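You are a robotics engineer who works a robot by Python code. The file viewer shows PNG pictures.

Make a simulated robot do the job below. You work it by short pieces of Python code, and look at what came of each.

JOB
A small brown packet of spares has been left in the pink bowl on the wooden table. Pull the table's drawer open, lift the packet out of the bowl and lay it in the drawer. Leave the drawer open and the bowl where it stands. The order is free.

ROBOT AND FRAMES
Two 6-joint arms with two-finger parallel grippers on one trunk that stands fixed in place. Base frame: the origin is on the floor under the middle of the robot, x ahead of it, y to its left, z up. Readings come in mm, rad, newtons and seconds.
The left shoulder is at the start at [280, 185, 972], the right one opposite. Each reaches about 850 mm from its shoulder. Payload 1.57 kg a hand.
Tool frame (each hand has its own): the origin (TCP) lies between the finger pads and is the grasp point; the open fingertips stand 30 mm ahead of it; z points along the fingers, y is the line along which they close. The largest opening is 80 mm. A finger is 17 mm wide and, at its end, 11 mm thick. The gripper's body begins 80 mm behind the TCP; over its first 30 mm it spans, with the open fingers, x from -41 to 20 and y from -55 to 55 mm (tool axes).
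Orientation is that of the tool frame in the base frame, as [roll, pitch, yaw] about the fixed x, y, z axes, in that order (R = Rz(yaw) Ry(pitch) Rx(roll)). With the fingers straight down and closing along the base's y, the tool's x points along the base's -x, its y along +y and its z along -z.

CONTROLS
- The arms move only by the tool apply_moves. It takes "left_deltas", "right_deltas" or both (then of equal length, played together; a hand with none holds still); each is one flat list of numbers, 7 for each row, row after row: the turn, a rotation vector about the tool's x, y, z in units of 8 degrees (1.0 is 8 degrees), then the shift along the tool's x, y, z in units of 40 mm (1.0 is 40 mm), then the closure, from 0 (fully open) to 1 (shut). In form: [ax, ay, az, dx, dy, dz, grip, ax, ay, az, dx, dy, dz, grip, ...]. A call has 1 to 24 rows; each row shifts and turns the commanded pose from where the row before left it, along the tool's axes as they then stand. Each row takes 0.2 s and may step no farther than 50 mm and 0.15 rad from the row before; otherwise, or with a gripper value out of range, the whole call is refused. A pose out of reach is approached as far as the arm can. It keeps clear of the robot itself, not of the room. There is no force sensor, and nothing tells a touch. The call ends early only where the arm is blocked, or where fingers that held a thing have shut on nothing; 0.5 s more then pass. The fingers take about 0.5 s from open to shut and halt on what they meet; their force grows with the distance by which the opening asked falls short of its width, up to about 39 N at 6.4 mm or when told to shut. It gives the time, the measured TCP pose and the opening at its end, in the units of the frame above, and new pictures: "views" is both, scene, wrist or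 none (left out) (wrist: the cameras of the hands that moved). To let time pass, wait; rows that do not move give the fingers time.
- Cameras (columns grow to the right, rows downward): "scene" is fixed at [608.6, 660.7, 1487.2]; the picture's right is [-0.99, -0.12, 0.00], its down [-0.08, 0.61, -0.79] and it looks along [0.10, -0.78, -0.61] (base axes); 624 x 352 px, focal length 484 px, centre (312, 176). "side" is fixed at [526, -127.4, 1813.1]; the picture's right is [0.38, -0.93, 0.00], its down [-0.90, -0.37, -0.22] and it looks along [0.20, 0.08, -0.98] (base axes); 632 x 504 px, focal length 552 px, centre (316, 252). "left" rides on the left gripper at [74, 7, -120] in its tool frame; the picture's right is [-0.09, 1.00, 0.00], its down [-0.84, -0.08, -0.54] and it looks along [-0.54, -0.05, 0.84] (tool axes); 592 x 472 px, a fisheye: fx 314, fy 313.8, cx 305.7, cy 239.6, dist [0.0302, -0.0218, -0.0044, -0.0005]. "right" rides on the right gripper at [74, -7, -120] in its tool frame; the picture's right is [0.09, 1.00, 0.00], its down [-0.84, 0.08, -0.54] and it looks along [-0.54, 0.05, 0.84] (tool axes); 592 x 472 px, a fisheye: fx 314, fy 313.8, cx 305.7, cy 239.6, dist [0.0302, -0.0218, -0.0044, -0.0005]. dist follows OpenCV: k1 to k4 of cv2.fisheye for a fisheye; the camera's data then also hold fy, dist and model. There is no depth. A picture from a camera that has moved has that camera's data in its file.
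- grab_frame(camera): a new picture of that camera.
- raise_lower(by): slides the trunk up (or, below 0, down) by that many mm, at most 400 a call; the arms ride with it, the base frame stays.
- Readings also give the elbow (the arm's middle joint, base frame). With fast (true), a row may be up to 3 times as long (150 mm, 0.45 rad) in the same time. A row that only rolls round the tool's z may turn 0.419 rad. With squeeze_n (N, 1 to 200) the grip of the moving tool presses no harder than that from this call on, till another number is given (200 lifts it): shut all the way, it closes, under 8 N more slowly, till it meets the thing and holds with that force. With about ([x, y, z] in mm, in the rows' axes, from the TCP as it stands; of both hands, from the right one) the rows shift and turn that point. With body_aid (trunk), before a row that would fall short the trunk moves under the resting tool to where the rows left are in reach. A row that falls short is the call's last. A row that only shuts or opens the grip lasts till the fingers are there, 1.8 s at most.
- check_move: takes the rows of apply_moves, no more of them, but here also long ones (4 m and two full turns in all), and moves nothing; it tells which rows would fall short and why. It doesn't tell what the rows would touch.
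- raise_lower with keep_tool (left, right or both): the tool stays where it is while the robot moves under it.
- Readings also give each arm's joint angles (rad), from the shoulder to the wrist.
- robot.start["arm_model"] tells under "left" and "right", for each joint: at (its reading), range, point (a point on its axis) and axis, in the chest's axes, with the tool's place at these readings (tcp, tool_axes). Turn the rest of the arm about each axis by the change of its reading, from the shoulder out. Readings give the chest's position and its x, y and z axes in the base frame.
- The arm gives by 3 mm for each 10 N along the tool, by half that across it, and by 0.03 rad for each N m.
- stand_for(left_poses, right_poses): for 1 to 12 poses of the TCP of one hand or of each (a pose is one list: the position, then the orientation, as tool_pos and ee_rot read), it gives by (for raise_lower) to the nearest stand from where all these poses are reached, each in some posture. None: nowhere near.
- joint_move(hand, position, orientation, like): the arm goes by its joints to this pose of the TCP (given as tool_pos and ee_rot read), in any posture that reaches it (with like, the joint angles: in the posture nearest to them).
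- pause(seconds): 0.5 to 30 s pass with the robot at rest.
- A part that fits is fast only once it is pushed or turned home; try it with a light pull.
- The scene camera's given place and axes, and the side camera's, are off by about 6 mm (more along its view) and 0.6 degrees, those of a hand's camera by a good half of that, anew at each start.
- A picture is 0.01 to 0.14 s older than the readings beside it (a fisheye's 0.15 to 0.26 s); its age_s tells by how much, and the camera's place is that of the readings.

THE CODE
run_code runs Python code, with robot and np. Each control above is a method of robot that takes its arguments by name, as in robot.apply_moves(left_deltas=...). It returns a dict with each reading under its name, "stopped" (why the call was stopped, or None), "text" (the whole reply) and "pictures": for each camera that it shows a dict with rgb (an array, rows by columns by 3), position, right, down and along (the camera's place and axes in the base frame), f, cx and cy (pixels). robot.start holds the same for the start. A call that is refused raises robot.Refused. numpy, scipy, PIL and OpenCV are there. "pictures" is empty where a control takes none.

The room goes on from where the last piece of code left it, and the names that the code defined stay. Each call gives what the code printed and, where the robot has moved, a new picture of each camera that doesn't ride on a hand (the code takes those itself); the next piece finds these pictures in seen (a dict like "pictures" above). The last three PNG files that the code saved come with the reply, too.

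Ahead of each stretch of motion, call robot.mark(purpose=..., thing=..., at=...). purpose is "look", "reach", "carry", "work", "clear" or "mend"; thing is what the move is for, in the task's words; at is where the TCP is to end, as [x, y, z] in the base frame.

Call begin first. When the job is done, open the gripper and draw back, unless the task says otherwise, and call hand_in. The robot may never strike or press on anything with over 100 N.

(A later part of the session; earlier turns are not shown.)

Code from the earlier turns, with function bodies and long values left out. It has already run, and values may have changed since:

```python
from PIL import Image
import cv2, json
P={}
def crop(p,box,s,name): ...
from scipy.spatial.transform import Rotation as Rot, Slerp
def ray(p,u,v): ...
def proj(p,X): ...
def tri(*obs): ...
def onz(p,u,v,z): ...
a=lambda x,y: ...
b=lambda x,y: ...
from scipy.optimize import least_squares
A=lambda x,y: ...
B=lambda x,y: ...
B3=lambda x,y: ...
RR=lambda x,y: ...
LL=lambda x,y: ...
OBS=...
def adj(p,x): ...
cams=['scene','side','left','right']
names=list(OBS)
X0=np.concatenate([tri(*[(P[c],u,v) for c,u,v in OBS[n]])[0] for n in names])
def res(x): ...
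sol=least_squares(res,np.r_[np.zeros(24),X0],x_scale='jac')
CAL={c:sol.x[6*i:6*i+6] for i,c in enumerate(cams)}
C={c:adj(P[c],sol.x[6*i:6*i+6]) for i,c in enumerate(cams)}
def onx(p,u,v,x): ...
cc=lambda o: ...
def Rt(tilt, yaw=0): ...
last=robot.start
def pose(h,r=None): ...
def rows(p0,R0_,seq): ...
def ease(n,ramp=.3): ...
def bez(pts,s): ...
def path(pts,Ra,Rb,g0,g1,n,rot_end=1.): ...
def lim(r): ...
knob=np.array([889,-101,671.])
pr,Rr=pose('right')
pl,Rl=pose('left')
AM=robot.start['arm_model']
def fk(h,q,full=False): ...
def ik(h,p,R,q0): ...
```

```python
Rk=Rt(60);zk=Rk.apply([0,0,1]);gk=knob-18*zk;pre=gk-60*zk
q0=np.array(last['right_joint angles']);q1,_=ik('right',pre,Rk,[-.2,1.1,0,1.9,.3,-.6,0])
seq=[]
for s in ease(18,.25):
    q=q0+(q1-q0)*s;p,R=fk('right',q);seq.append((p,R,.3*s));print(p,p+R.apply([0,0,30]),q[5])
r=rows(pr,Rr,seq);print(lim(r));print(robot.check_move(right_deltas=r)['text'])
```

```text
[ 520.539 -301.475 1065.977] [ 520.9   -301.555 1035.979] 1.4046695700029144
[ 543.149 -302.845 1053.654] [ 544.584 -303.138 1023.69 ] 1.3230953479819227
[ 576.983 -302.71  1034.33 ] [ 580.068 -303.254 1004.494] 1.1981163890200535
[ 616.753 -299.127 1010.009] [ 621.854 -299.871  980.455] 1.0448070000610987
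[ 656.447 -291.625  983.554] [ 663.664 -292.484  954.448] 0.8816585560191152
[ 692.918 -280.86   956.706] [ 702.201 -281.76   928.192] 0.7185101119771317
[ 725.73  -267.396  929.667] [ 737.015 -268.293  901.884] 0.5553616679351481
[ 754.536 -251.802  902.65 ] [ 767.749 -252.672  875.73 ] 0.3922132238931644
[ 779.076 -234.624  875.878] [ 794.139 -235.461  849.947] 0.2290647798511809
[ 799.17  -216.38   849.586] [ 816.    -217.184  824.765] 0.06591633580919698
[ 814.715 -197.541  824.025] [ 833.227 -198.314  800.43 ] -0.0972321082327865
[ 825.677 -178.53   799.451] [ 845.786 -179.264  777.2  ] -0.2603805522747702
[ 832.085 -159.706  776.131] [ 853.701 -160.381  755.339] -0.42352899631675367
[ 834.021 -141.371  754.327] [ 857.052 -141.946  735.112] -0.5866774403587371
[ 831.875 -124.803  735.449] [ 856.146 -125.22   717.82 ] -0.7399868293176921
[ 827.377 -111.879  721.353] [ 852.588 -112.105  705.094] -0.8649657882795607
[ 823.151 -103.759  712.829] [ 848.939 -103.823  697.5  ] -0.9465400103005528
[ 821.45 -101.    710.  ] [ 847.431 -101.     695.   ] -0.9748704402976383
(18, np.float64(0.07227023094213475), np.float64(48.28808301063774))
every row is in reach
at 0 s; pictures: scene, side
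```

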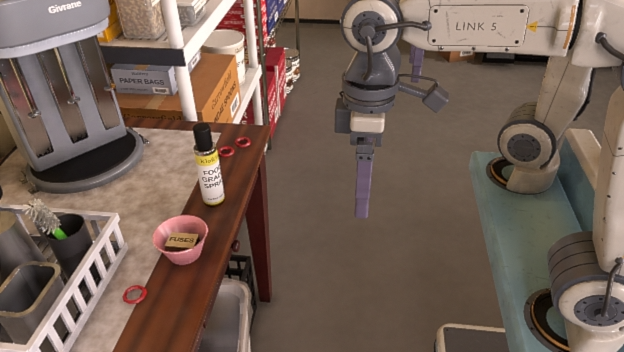

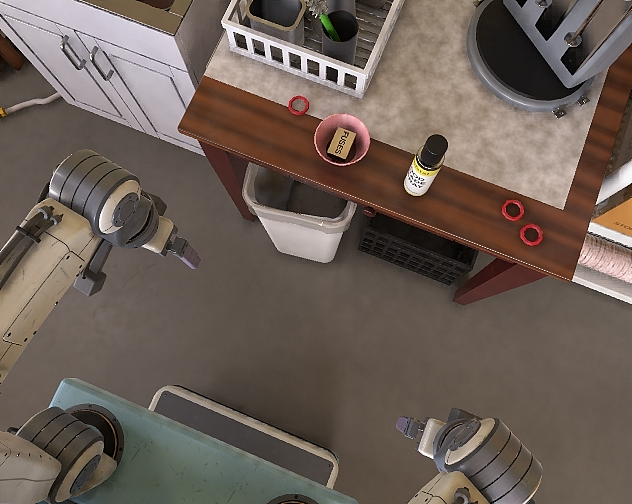

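```python
pre=gk-70*zk
q1,_=ik('right',pre,Rk,q1)
seq=[]
for s in ease(19,.25):
    q=q0+(q1-q0)*s;p,R=fk('right',q);seq.append((p,R,.3*s))
r=rows(pr,Rr,seq);print(lim(r));ck=robot.check_move(right_deltas=r)['text'];print(ck)
assert 'every row' in ck
robot.mark(purpose='reach',thing="the drawer's knob",at=gk.tolist())
last=robot.apply_moves(right_deltas=r);print(last['text'],pre,Rk.as_euler('xyz'))
R1=robot.grab_frame(camera='right')['pictures']['right']
def show(p,name,pts=(),box=None,s=2,gain=1):
    im=p['rgb'];box=box or (0,0,im.shape[1],im.shape[0])
    im=Image.fromarray(im).crop(box);im=np.array(im.resize((im.width*s,im.height*s),Image.BICUBIC))
    im=np.ascontiguousarray((255*(im/255.)**(1/gain)).astype(np.uint8))
    for X in pts:
        u,v=(proj(p,X)-box[:2]+.5)*s;cv2.drawMarker(im,(int(u),int(v)),(0,255,0),cv2.MARKER_CROSS,9,1)
    Image.fromarray(im).save(name)
show(R1,'a.png',[knob],gain=1.5)
```

```text
(19, np.float64(0.06835327946602963), np.float64(45.63982739269719))
every row is in reach
t: 4.3
left_tool_pos: [606.5, 137.4, 1086.2]
left_ee_rot: [3.142, -0.002, -3.139]
left_opening: 80.0
left_joint angles: [-0.145, 0.003, 0.0, 1.651, 0.0, 1.487, 0.147]
left_elbow: [312.0, 178.9, 1301.4]
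right_tool_pos: [813.7, -100.2, 715.4]
right_ee_rot: [-3.138, 1.048, -3.141]
right_opening: 57.8
right_joint angles: [-0.246, 1.011, 0.0, 2.077, 0.253, -0.998, -0.016]
right_elbow: [565.4, -113.7, 1119.1]
right joints allow a turn about the tool's z of: [2.967, -2.967]
trunk travel left (down, up): [-567.0, 423.0]
chest position: [279.9, -0.1, 971.3]
chest axes: [[1.0, 0.0, -0.0001], [0.0, 1.0, 0.0], [0.0001, 0.0, 1.0]] [ 812.79 -101.    715.  ] [3.142 1.047 3.142]
at 4 s; pictures: scene, side, a.png
```

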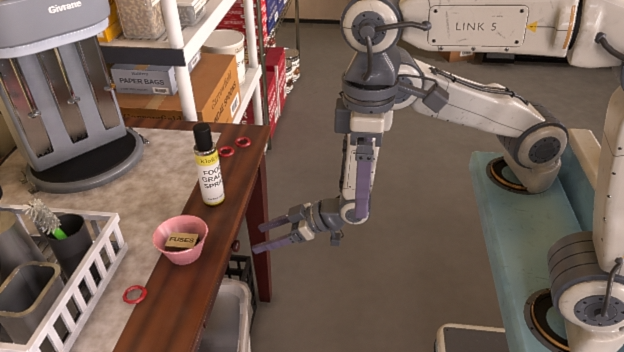

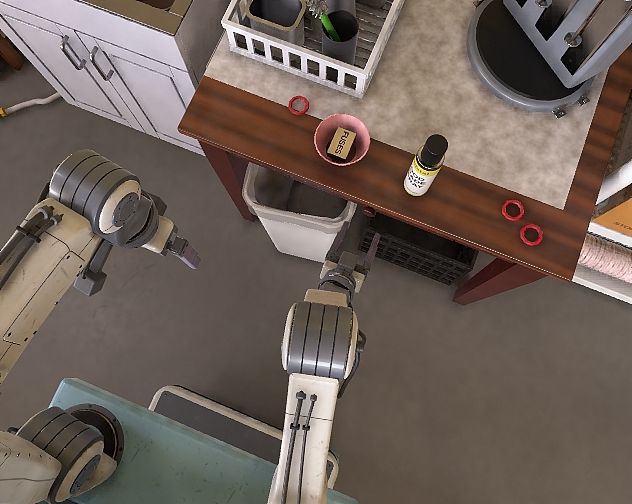

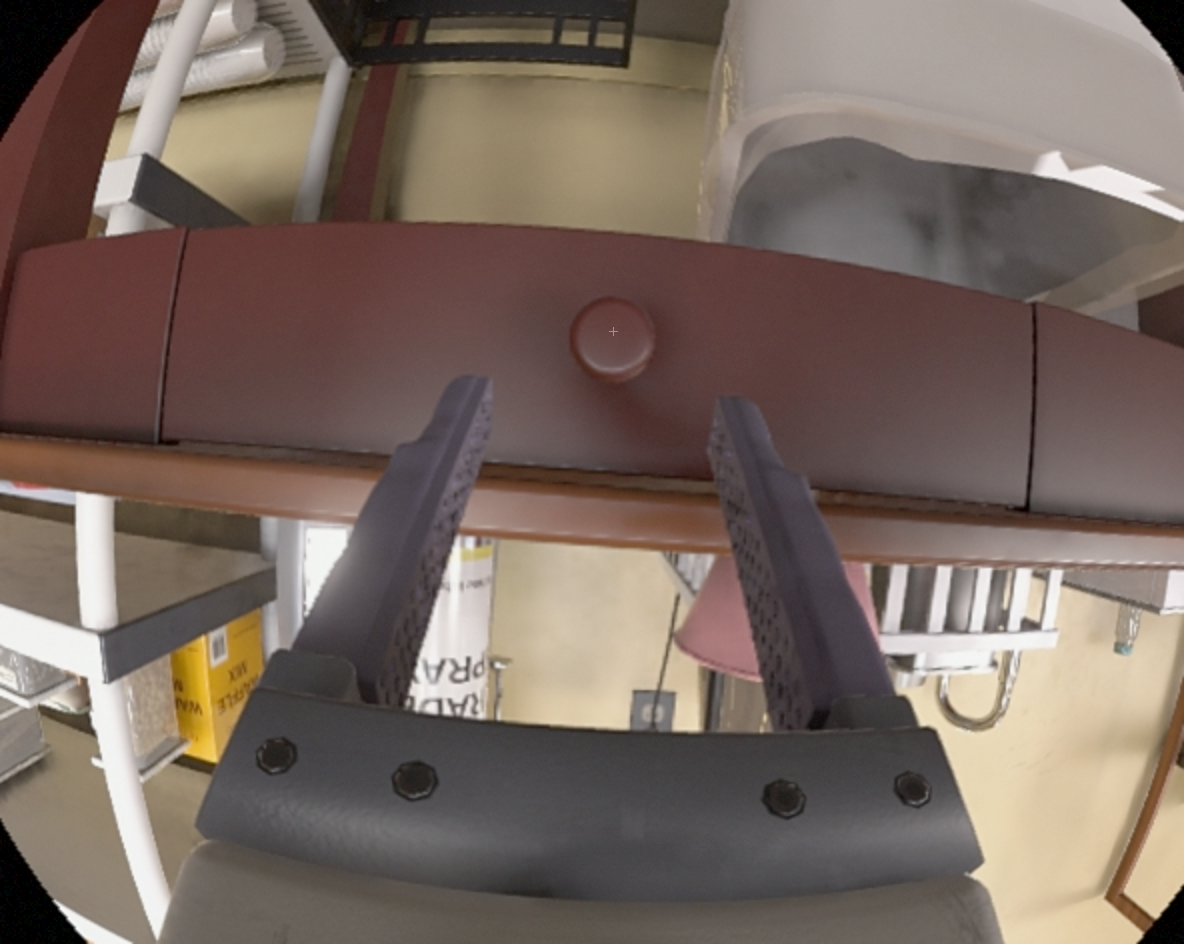

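```python
w=lambda x,y:(R1,x/2-.5,y/2-.5)
print('knob',tri(w(612,339),cc(A(680,730)),cc(B(495,660))))
print('gapR',tri(w(186,228),cc(RR(441,197))),'gapL',tri(w(1035,303),cc(LL(968,168))))
for xx in (905,910):
  print([onx(*w(x,y),xx) for x,y in[(186,228),(1035,303),(160,441),(1028,510),(600,470),(615,233)]])
print('knob size',onx(*w(570,337),887),onx(*w(656,341),887))
p,R=pose('right')
tips=[p+R.apply([x,y,30]) for x in(-8.5,8.5) for y in(-28.9,28.9)]
show(R1,'a.png',tips,box=(200,130,420,280),s=6,gain=1.5)
show(adj(seen['scene'],CAL['scene']),'b.png',tips+[knob],box=(215,190,345,280),s=9,gain=1.4)
show(adj(seen['side'],CAL['side']),'c.png',tips+[knob],box=(310,190,410,290),s=9,gain=1.6)
```

```text
knob (array([ 888.888, -100.876,  672.848]), array([1.153, 1.7  , 1.582]))
gapR (array([ 912.952, -299.605,  624.12 ]), array([0.932, 0.932])) gapL (array([910.268,  95.608, 625.145]), array([0.409, 0.409]))
[array([ 905.   , -292.342,  627.706]), array([905.   ,  90.651, 627.351]), array([ 905.   , -291.843,  722.1  ]), array([905.   ,  91.711, 722.574]), array([ 905.   , -101.388,  720.336]), array([ 905.   , -103.101,  629.191])]
[array([ 910.   , -296.289,  625.9  ]), array([910.   ,  94.913, 625.537]), array([ 910.   , -295.779,  722.316]), array([910.   ,  95.996, 722.8  ]), array([ 910.   , -101.242,  720.515]), array([ 910.   , -102.992,  627.416])]
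knob size [ 887.    -115.924  674.742] [887.    -86.193 673.519]
at 4 s; pictures: a.png, b.png, c.png
```

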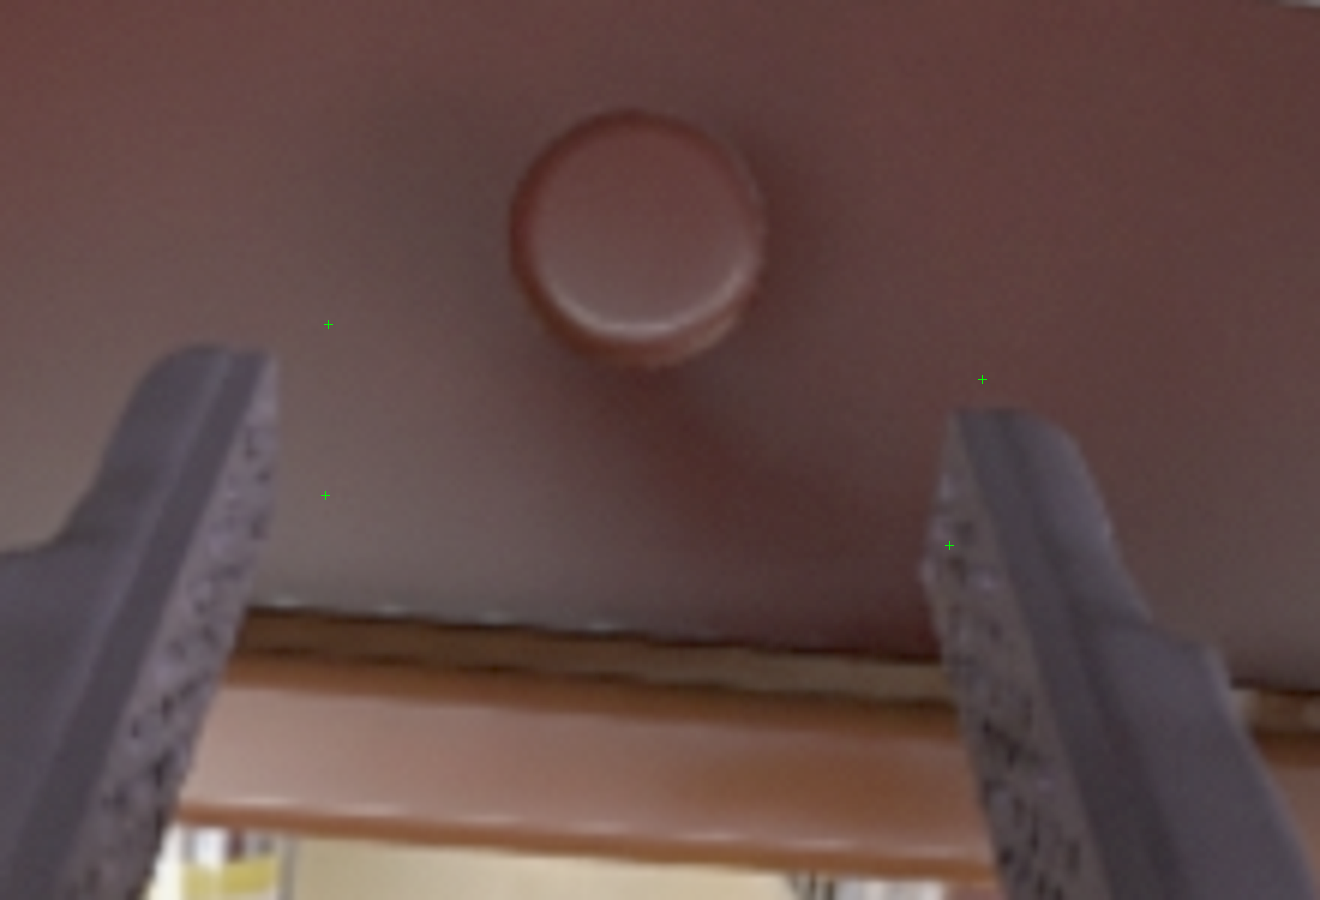

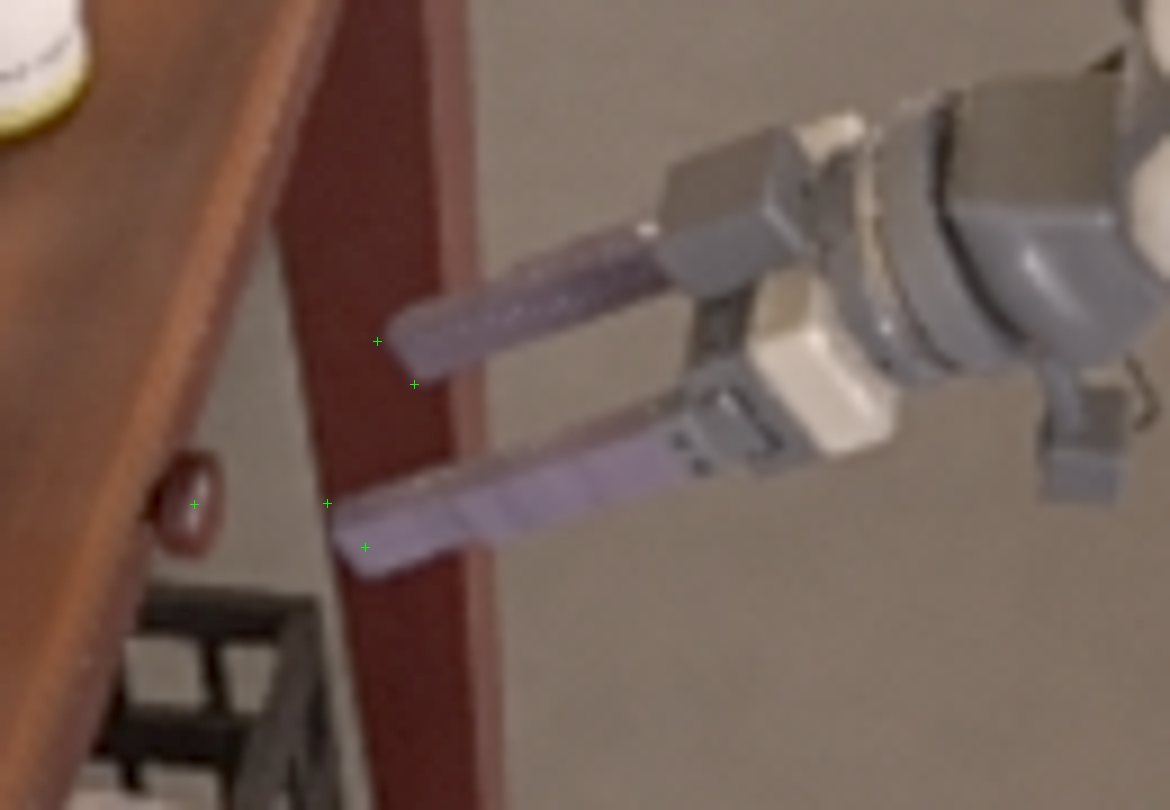

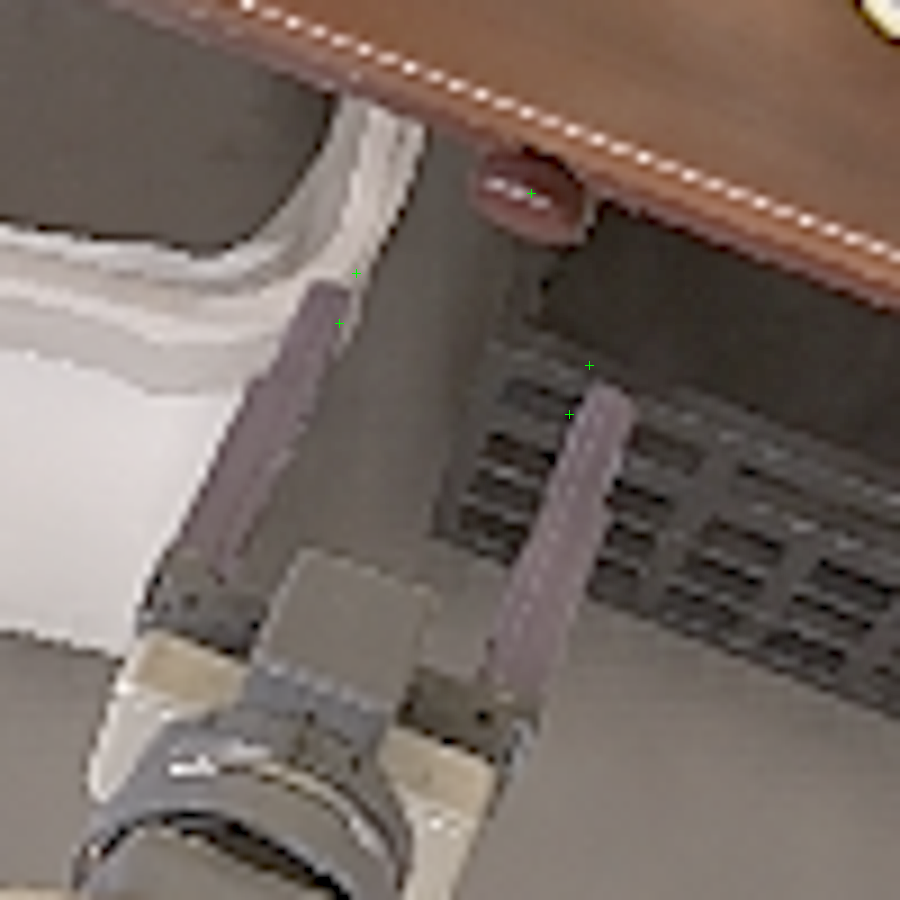

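```python
knob=np.array([890.5,-99.5,672]);gk=knob-16.5*zk
p,R=pose('right')
seq=path([p,gk],R,Rk,.3,.38,6)+[(gk,Rk,1.)]
r=rows(p,R,seq);print(lim(r))
robot.mark(purpose='reach',thing="the drawer's knob",at=gk.tolist())
last=robot.apply_moves(right_deltas=r,squeeze_n=28);print(last['text'],gk)
R2=robot.grab_frame(camera='right')['pictures']['right']
show(R2,'a.png',[knob],gain=1.5)
show(adj(robot.grab_frame(camera='scene')['pictures']['scene'],CAL['scene']),'b.png',[knob],box=(200,190,330,280),s=8,gain=1.4)
```

```text
(7, np.float64(0.0006689996259126185), np.float64(15.013077001973032))
t: 6.8
left_tool_pos: [606.5, 137.4, 1086.2]
left_ee_rot: [3.142, -0.002, -3.139]
left_opening: 80.0
left_joint angles: [-0.145, 0.003, 0.0, 1.651, 0.0, 1.487, 0.147]
left_elbow: [312.0, 178.9, 1301.4]
right_tool_pos: [875.7, -99.7, 679.9]
right_ee_rot: [-3.138, 1.048, 3.14]
right_opening: 29.9
right_joint angles: [-0.211, 1.162, 0.0, 1.775, 0.246, -0.852, -0.058]
right_elbow: [587.4, -116.2, 1071.1]
right joints allow a turn about the tool's z of: [2.967, -2.967]
trunk travel left (down, up): [-567.0, 423.0]
chest position: [279.9, -0.1, 971.3]
chest axes: [[1.0, 0.0, -0.0001], [0.0, 1.0, 0.0], [0.0001, 0.0, 1.0]] [876.211 -99.5   680.25 ]
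at 7 s; pictures: scene, side, a.png, b.png
```

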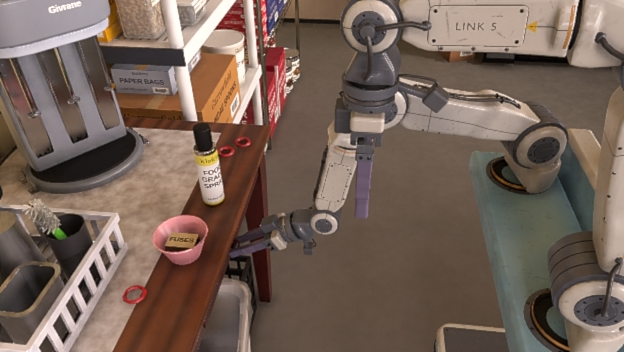

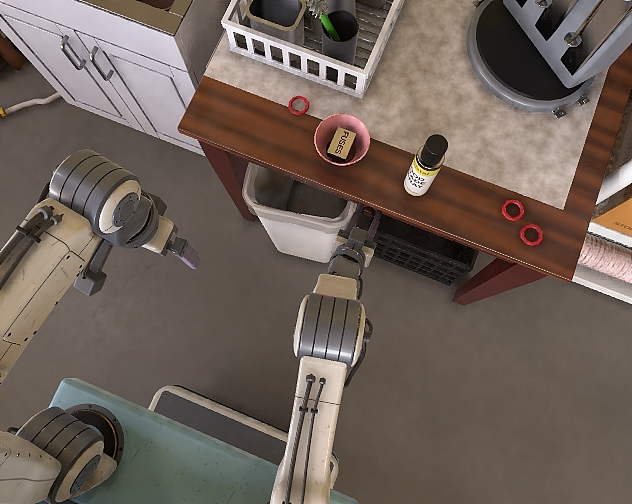

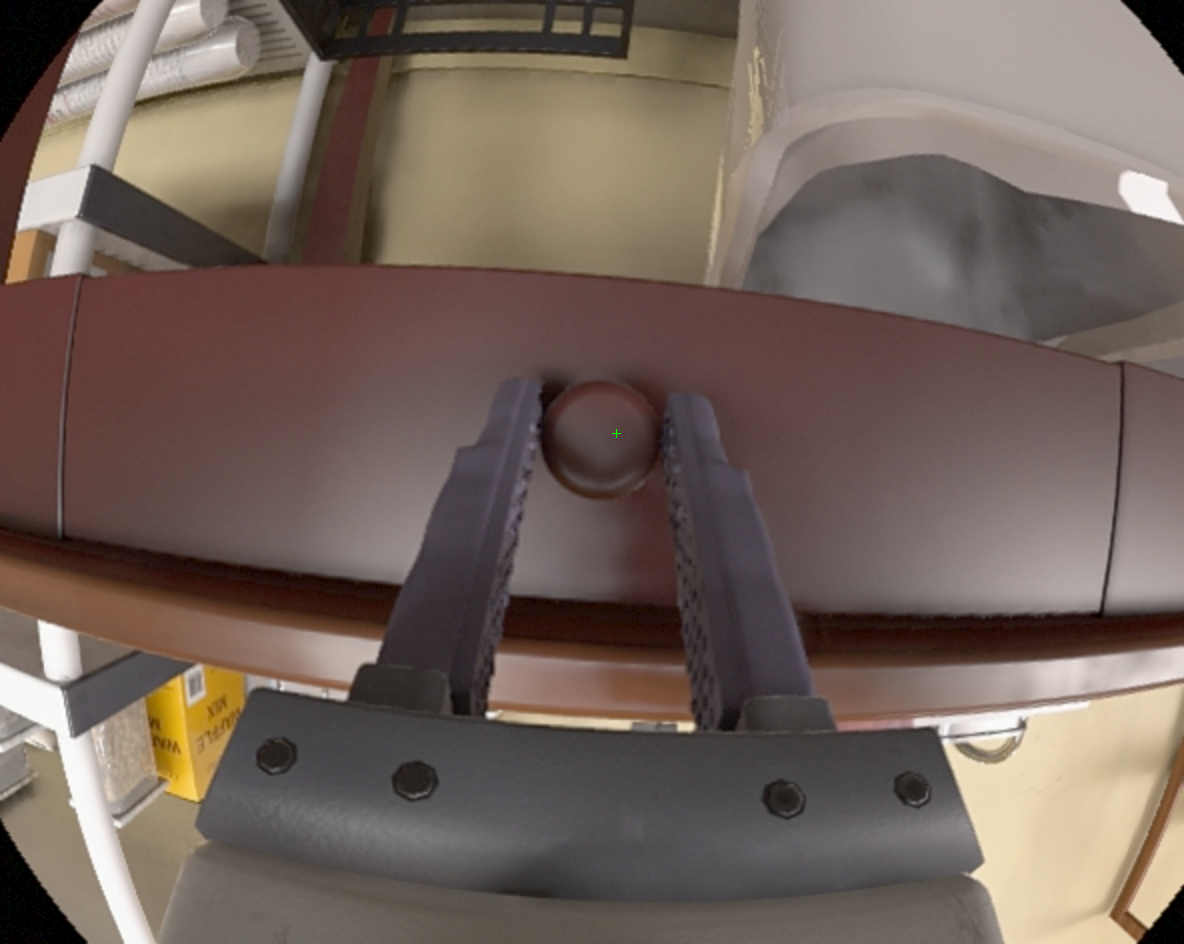

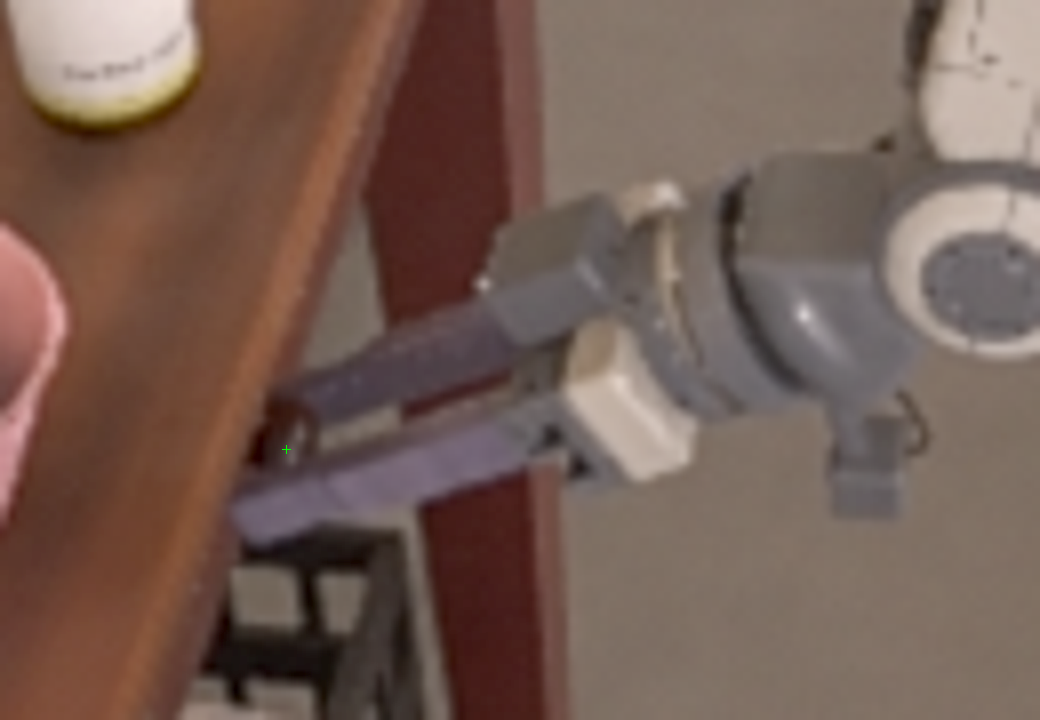

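```python
p,R=pose('right');e=p-[210,0,0]
r=rows(p,R,path([p,e],R,R,1,1,16));print(lim(r));ck=robot.check_move(right_deltas=r)['text'];print(ck)
assert 'every row' in ck
robot.mark(purpose='work',thing="the table's drawer",at=e.tolist())
last=robot.apply_moves(right_deltas=r);print(last['text'],e)
R3=robot.grab_frame(camera='right')['pictures']['right']
show(R3,'a.png',gain=1.5)
S3=adj(robot.grab_frame(camera='scene')['pictures']['scene'],CAL['scene']);D3=adj(robot.grab_frame(camera='side')['pictures']['side'],CAL['side'])
show(S3,'b.png',box=(130,130,430,352),s=4,gain=1.4)
show(D3,'c.png',box=(210,90,510,390),s=4,gain=1.4)
```

```text
(16, np.float64(1.110231494954629e-16), np.float64(16.74586441292491))
every row is in reach
t: 10.5
left_tool_pos: [606.5, 137.5, 1086.1]
left_ee_rot: [3.142, -0.002, -3.139]
left_opening: 80.0
left_joint angles: [-0.145, 0.003, 0.0, 1.653, 0.0, 1.487, 0.147]
left_elbow: [312.0, 178.9, 1301.4]
right_tool_pos: [666.2, -99.8, 679.2]
right_ee_rot: [3.138, 1.053, -3.138]
right_opening: 29.9
right_joint angles: [-0.412, 1.185, 0.0, 2.463, 0.349, -1.527, 0.195]
right_elbow: [569.8, -59.1, 1063.2]
right joints allow a turn about the tool's z of: [2.793, -3.142]
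trunk travel left (down, up): [-567.0, 423.0]
chest position: [279.9, -0.0, 971.4]
chest axes: [[1.0, 0.0, -0.0001], [0.0, 1.0, -0.0001], [0.0001, 0.0001, 1.0]] [665.7 -99.7 679.9]
at 11 s; pictures: scene, side, a.png, b.png, c.png
```

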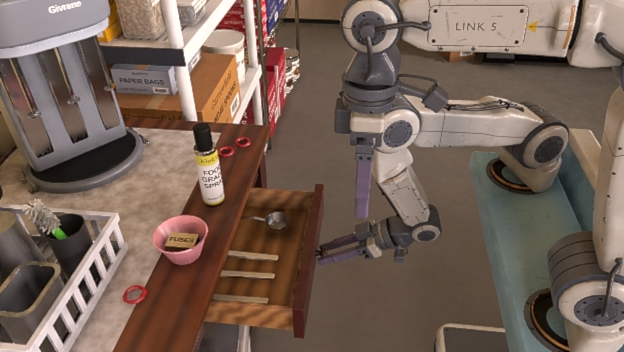

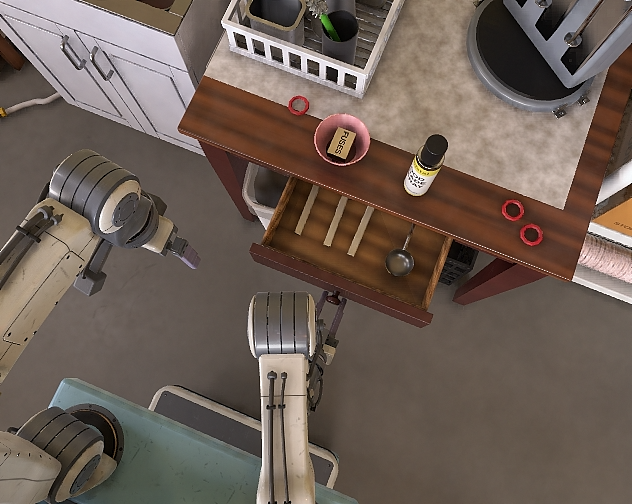

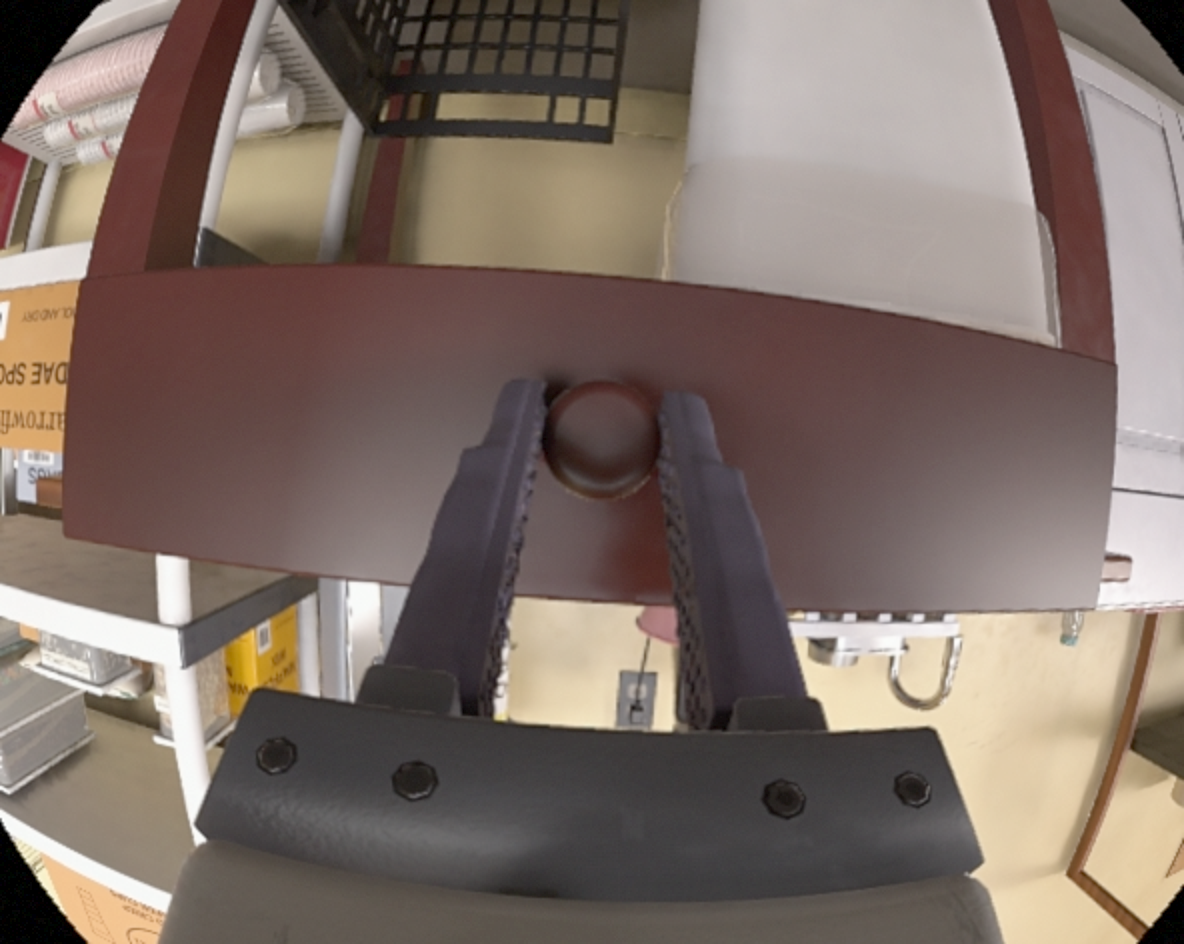

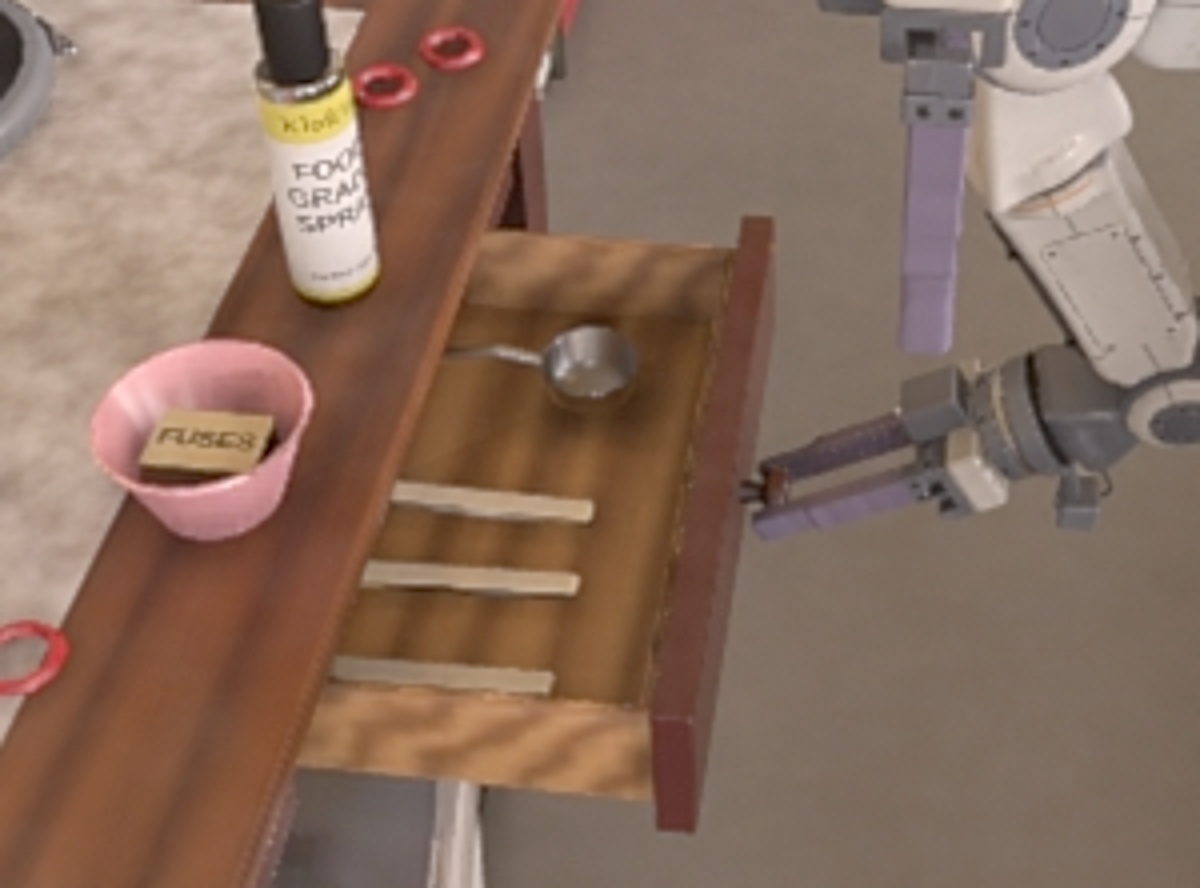

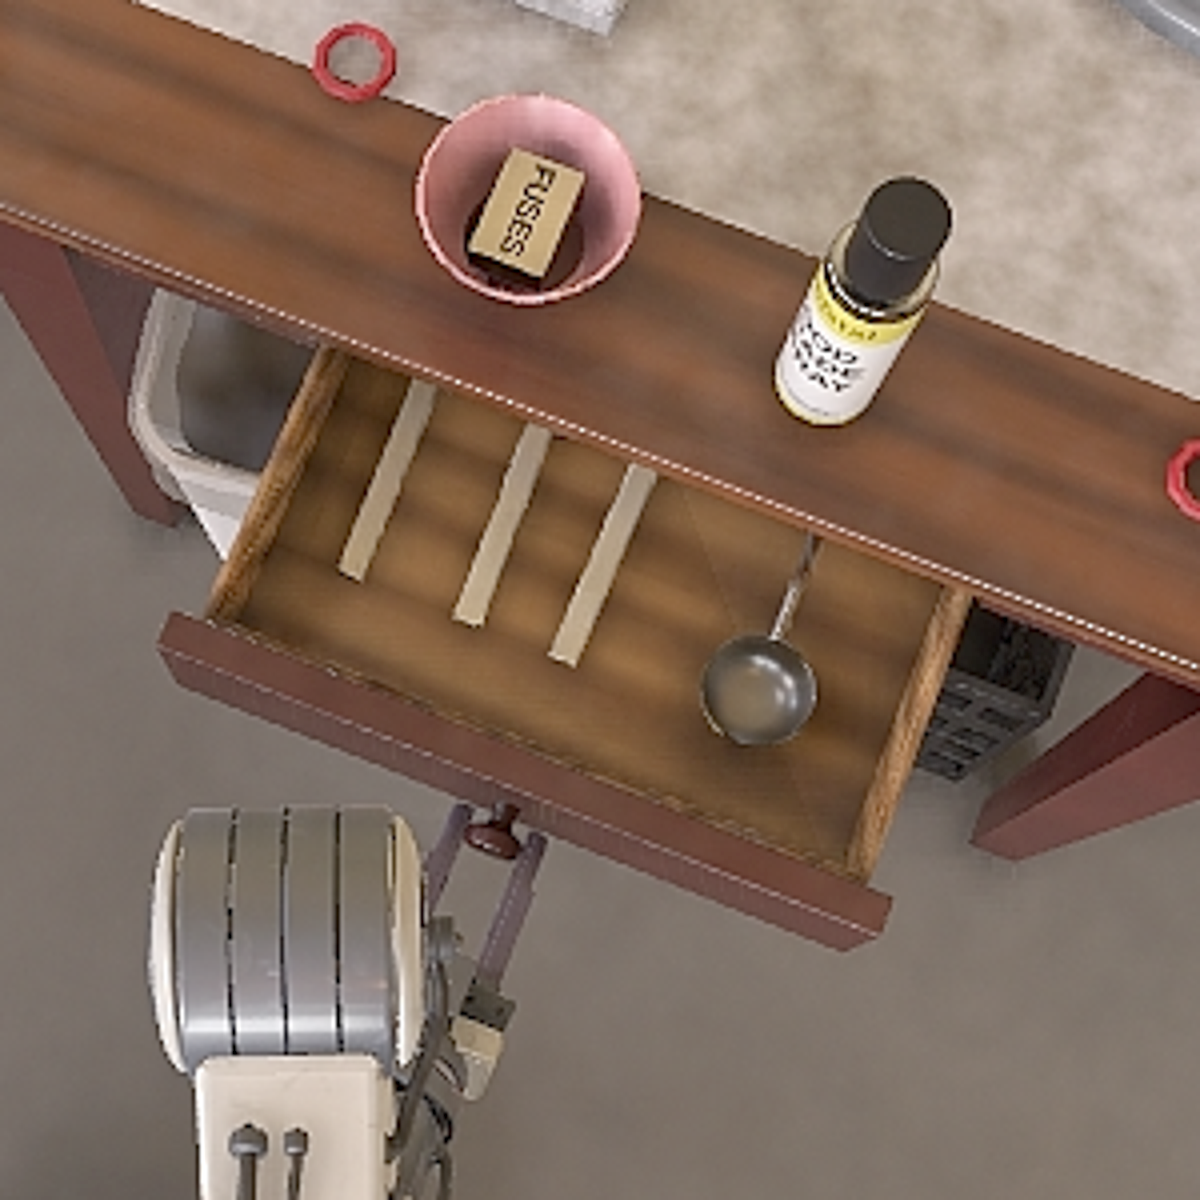

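```python
s3=lambda x,y:(S3,130+x/4-.5,130+y/4-.5)
d3=lambda x,y:(D3,210+x/4-.5,90+y/4-.5)
for n,o in dict(st3a=(s3(593,500),d3(575,665)),st3b=(s3(590,519),d3(549,655)),st2a=(s3(580,574),d3(482,625)),st1a=(s3(554,673),d3(362,580)),ladle=(s3(591,360),d3(759,689)),
  frTL=(s3(694,718),d3(157,645)),frTL2=(s3(651,715),d3(173,612)),frTR=(s3(774,217),d3(880,935)),frTR2=(s3(743,216),d3(893,898)),side=(s3(735,250),d3(868,882))).items():print(n,*tri(*o))
print('floor',[onz(*s3(x,y),z) for x,y in[(470,303),(710,320)] for z in(635,645,655)])
print([onz(*d3(x,y),648) for x,y in[(657,472),(575,665),(812,538)]])
print([onz(*d3(x,y),672) for x,y in[(705,670),(816,700),(778,635)]])
show(D3,'a.png',box=(330,190,440,300),s=10,gain=1.4)
show(S3,'b.png',box=(205,195,315,315),s=10,gain=1.4)
show(S3,'c.png',box=(145,205,215,275),s=14,gain=1.6)
```

```text
st3a [ 791.301 -106.314  647.224] [1.316 1.316]
st3b [790.677 -91.279 647.473] [0.951 0.951]
st2a [790.904 -51.403 645.971] [0.806 0.806]
st1a [790.675  18.603 646.201] [0.478 0.478]
ladle [ 809.964 -201.48   669.483] [0.162 0.162]
frTL [703.073  92.551 719.686] [0.521 0.521]
frTL2 [723.146  92.308 718.106] [1.426 1.426]
frTR [ 705.554 -297.307  716.441] [1.144 1.144]
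frTR2 [ 725.466 -297.245  715.398] [1.168 1.168]
side [ 730.455 -285.646  696.564] [0.053 0.053]
floor [array([ 908.996, -282.984,  635.   ]), array([ 905.518, -271.951,  645.   ]), array([ 902.039, -260.917,  655.   ]), array([ 747.219, -285.225,  635.   ]), array([ 745.631, -274.165,  645.   ]), array([ 744.042, -263.106,  655.   ])]
[array([ 908.174, -108.258,  648.   ]), array([ 789.776, -106.318,  648.   ]), array([ 905.213, -200.227,  648.   ])]
[array([ 807.937, -171.32 ,  672.   ]), array([ 815.04 , -231.174,  672.   ]), array([ 840.421, -200.419,  672.   ])]
at 11 s; pictures: a.png, b.png, c.png
```

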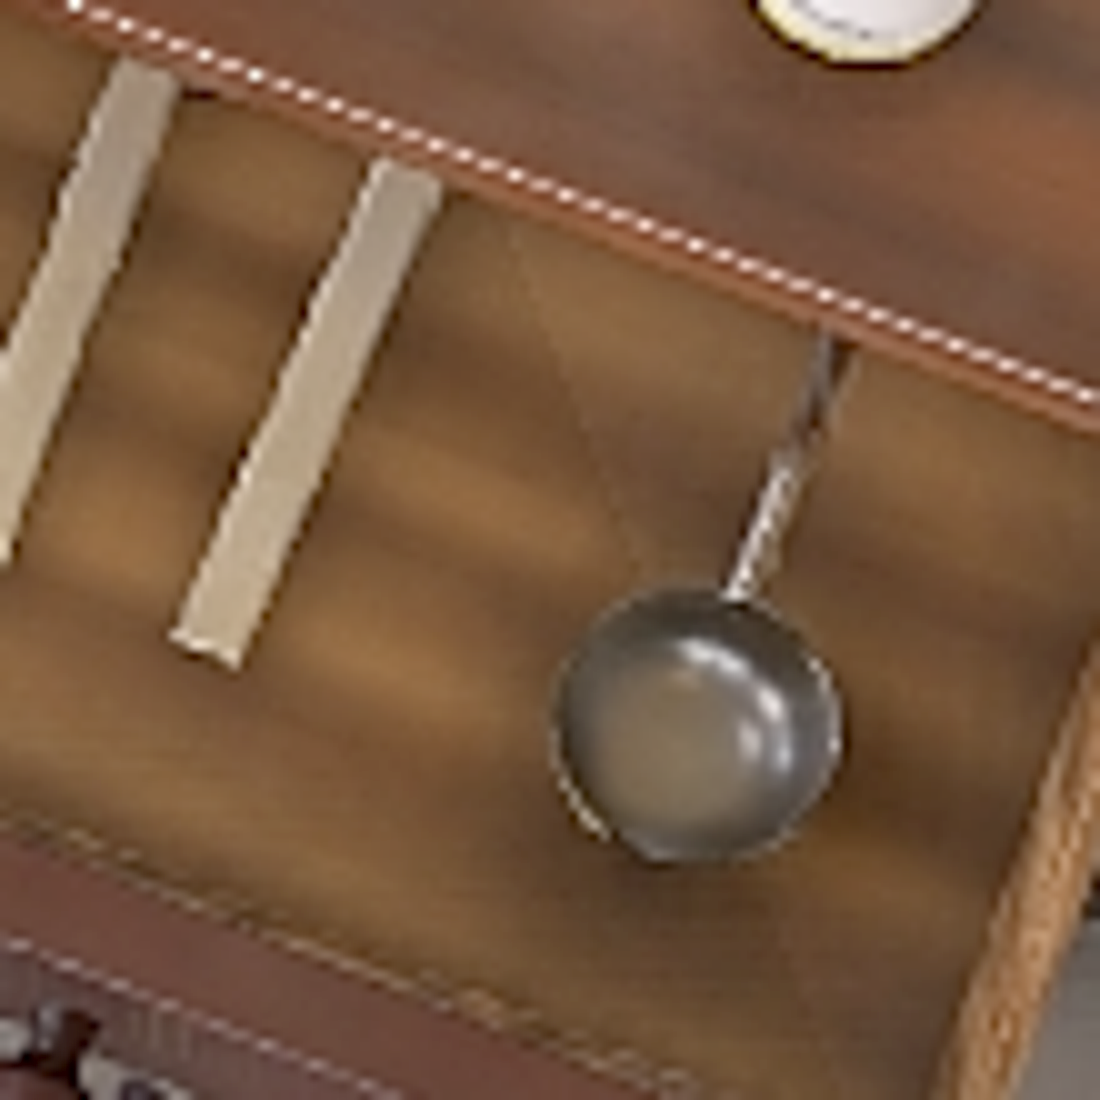

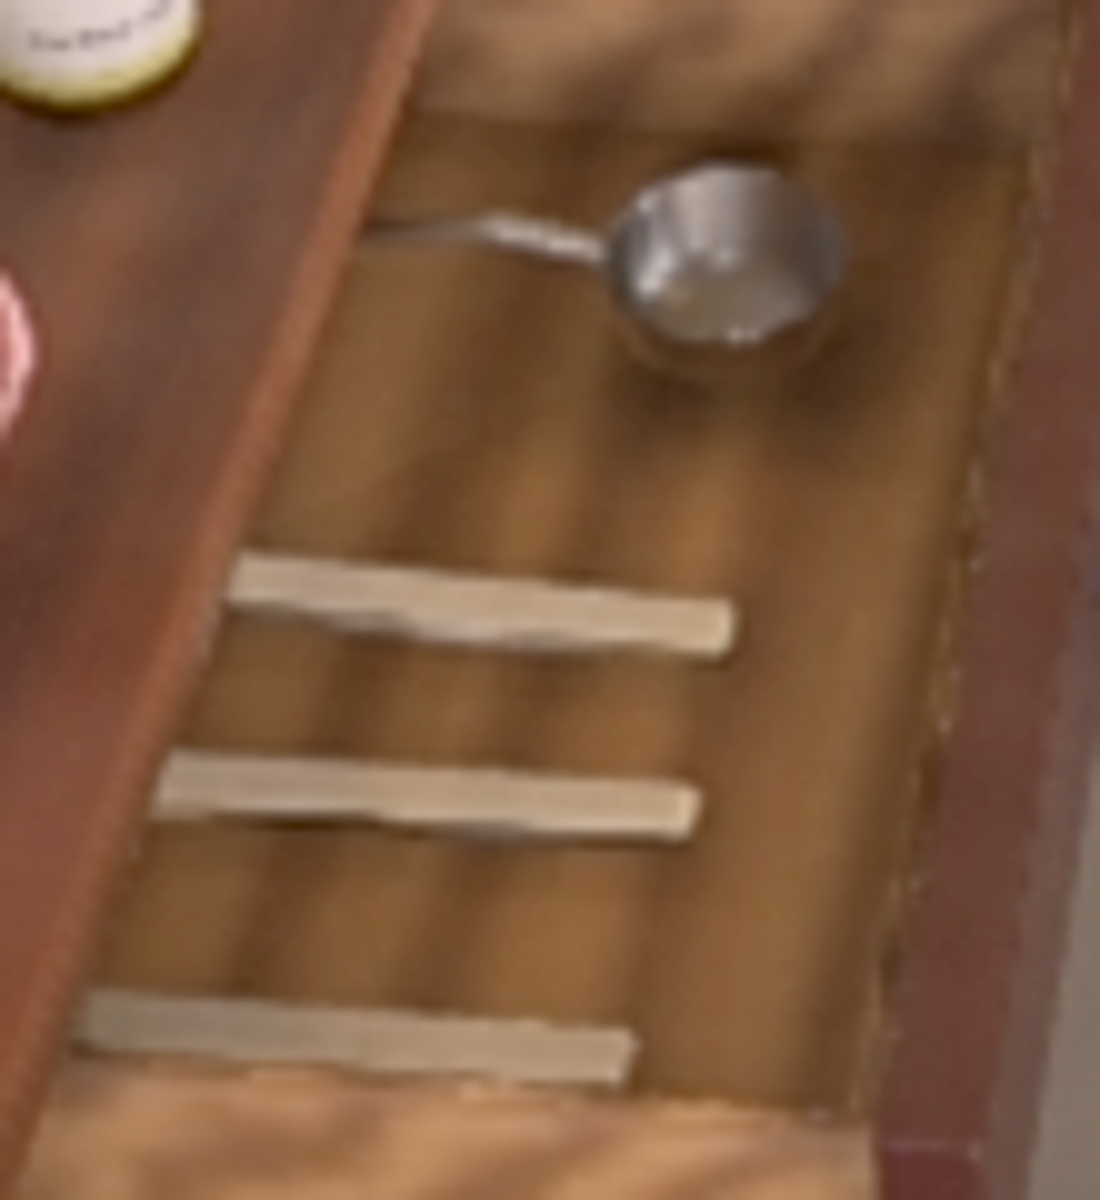

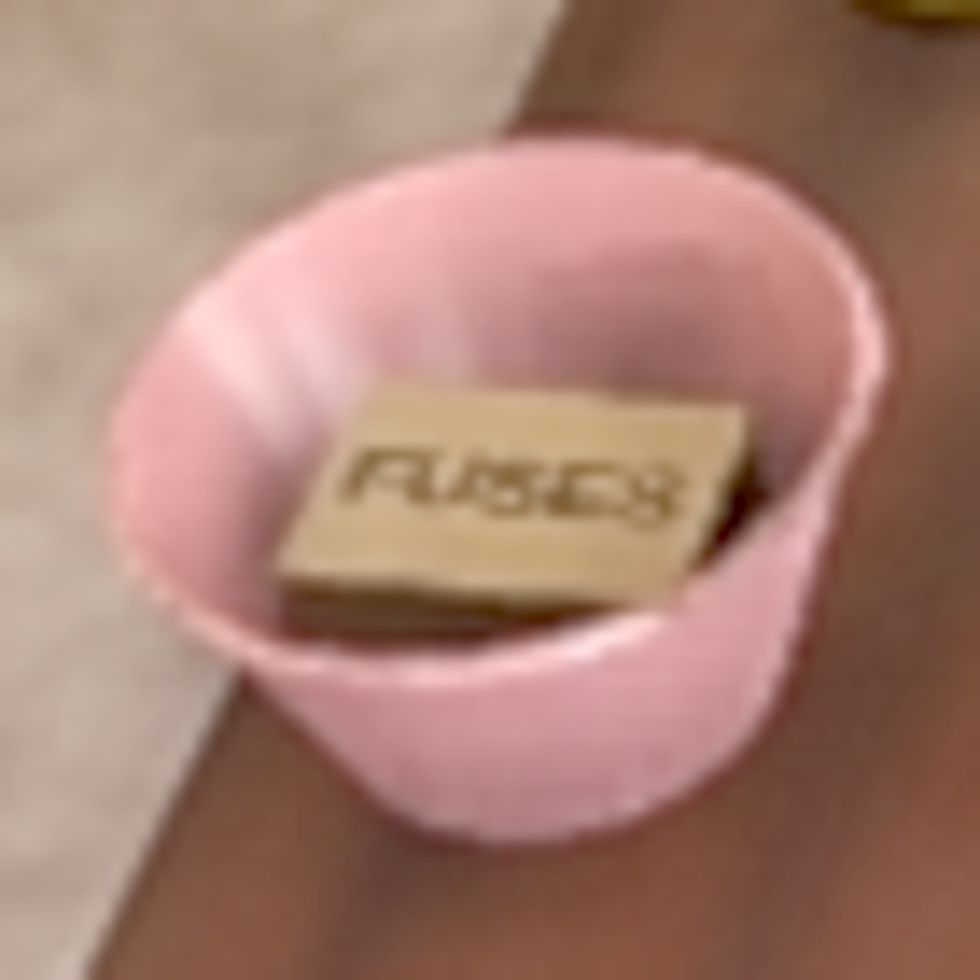

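```python
p,R=pose('right');pl,Rl=pose('left')
Rg=Rt(26,0);zg=Rg.apply([0,0,1]);tip=np.array([971,-1,769.]);gp=tip-30*zg;prep=gp-65*zg
pe=np.array([610,-370,790.]);Re=Rt(55,-30)
p1=p+[-22,-3,24]
sr=[(p,R,0.)]+[(p+(p1-p)*k,R,0.) for k in(.2,.55,1)]
n=11;t=(np.arange(n)+.5)/n;v=np.sin(np.pi*(.13+.87*t))**.7;s=np.cumsum(v)/v.sum();sl=Slerp([0,1],Rot.concatenate([R,Re]))
sr+=[(q,sl(k),0.) for q,k in zip(bez([p1,p1+[0,-20,35],[680,-250,780],pe],s),s)]
q=np.array(last['right_joint angles'])
for x,X,g in sr:
    q,e=ik('right',x,X,q);print(x,x+X.apply([-8.5,45,30]),x+X.apply([-8.5,-45,30]),q)
slq=[(pl,Rl,0.)]+path([pl,[780,20,1040],prep-60*zg,prep],Rl,Rg,0,.41,len(sr)-1,rot_end=.9)
q=np.array(last['left_joint angles'])
for x,X,g in slq:
    q,e=ik('left',x,X,q);print(x,q)
rr=rows(p,R,sr);rl=rows(pl,Rl,slq);print(lim(rr),lim(rl))
print(robot.check_move(right_deltas=rr,left_deltas=rl)['text'])
```

```text
[666.2 -99.8 679.2] [696.172 -54.585 671.817] [ 696.776 -144.582  671.657] [-0.413  1.182  0.     2.461  0.35  -1.521  0.193]
[ 661.8 -100.4  684. ] [691.772 -55.185 676.617] [ 692.376 -145.182  676.457] [-0.419  1.171 -0.     2.484  0.355 -1.531  0.2  ]
[ 654.1  -101.45  692.4 ] [684.072 -56.235 685.017] [ 684.676 -146.232  684.857] [-0.43   1.152 -0.     2.524  0.364 -1.549  0.212]
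[ 644.2 -102.8  703.2] [674.172 -57.585 695.817] [ 674.776 -147.582  695.657] [-0.445  1.128 -0.     2.574  0.377 -1.57   0.229]
[ 646.004 -117.765  718.626] [677.672 -73.743 711.108] [ 674.752 -163.696  710.807] [-0.403  1.063 -0.     2.613  0.372 -1.54   0.22 ]
[ 649.336 -140.92   732.651] [683.067 -98.492 724.944] [ 675.723 -188.191  724.501] [-0.324  0.999 -0.     2.646  0.345 -1.507  0.196]
[ 652.213 -169.392  745.386] [ 688.209 -128.914  737.438] [ 675.81  -218.054  736.878] [-0.224  0.935 -0.     2.673  0.307 -1.469  0.167]
[ 653.353 -201.26   756.739] [ 691.665 -163.03   748.501] [ 673.847 -251.246  747.872] [-0.111  0.873 -0.     2.693  0.262 -1.425  0.134]
[ 651.886 -234.704  766.506] [ 692.434 -198.931  757.938] [ 669.103 -285.852  757.301] [ 0.007  0.816 -0.     2.706  0.215 -1.376  0.103]
[ 647.429 -267.848  774.497] [ 690.022 -234.63   765.574] [ 661.345 -319.936  764.99 ] [ 0.124  0.766 -0.     2.714  0.169 -1.328  0.074]
[ 640.217 -298.828  780.631] [ 684.585 -268.127  771.348] [ 650.972 -351.613  770.871] [ 0.234  0.725 -0.     2.719  0.126 -1.284  0.051]
[ 631.166 -325.931  784.985] [ 676.989 -297.56   775.361] [ 639.07  -379.181  775.024] [ 0.332  0.694 -0.     2.721  0.087 -1.248  0.033]
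[ 621.786 -347.725  787.794] [ 668.715 -321.333  777.875] [ 627.315 -401.246  777.686] [ 0.413  0.673 -0.     2.723  0.056 -1.221  0.019]
[ 613.973 -362.976  789.379] [ 661.645 -338.039  779.24 ] [ 617.786 -416.629  779.176] [ 0.471  0.659 -0.     2.724  0.033 -1.204  0.01 ]
[ 610. -370.  790.] [ 658.004 -345.754  779.755] [ 613.004 -423.696  779.755] [ 0.499  0.654 -0.     2.724  0.022 -1.197  0.006]
[ 606.5  137.5 1086.1] [-0.144  0.005  0.     1.649  0.001  1.49   0.146]
[ 612.459  133.489 1084.478] [-0.154  0.019 -0.     1.638 -0.001  1.478  0.157]
[ 629.547  122.259 1079.392] [-0.181  0.06  -0.     1.609 -0.005  1.442  0.184]
[ 655.452  106.005 1070.444] [-0.216  0.122 -0.     1.564 -0.014  1.388  0.22 ]
[ 686.545   87.732 1057.699] [-0.249  0.2   -0.     1.51  -0.028  1.323  0.257]
[ 718.572   70.339 1042.214] [-0.277  0.283 -0.     1.452 -0.045  1.254  0.29 ]
[ 750.254   54.589 1024.431] [-0.298  0.368 -0.     1.394 -0.064  1.184  0.318]
[ 781.402   40.567 1004.403] [-0.313  0.455 -0.     1.335 -0.085  1.114  0.343]
[811.814  28.344 982.183] [-0.324  0.544 -0.     1.274 -0.108  1.043  0.366]
[841.259  17.994 957.814] [-0.331  0.635 -0.     1.211 -0.133  0.973  0.389]
[869.445   9.61  931.3  ] [-0.335  0.728 -0.     1.147 -0.16   0.902  0.411]
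[895.054   3.526 903.554] [-0.335  0.82  -0.     1.085 -0.188  0.833  0.434]
[914.574   0.193 878.604] [-0.332  0.908 -0.     1.007 -0.199  0.805  0.44 ]
[925.921  -0.904 860.895] [-0.327  0.974 -0.     0.938 -0.196  0.808  0.433]
[929.355  -1.    854.385] [-0.326  0.995 -0.     0.916 -0.195  0.807  0.431]
(15, np.float64(0.0638456310755642), np.float64(34.87166230472368)) (15, np.float64(0.04613638851869318), np.float64(39.59869348255441))
right hand would fall short: row 4, 5, 6, 7, 8, 9, 10, 11, 12, 13, 14 (row 4: joint 3 at its end (1 is at the shoulder); short by 6.0 mm and 0.0 rad; the last pose is in reach with the trunk moved by 150.0 mm; with body_aid the robot looks for a place from which the rows are in reach)
at 11 s; pictures: scene, side
```

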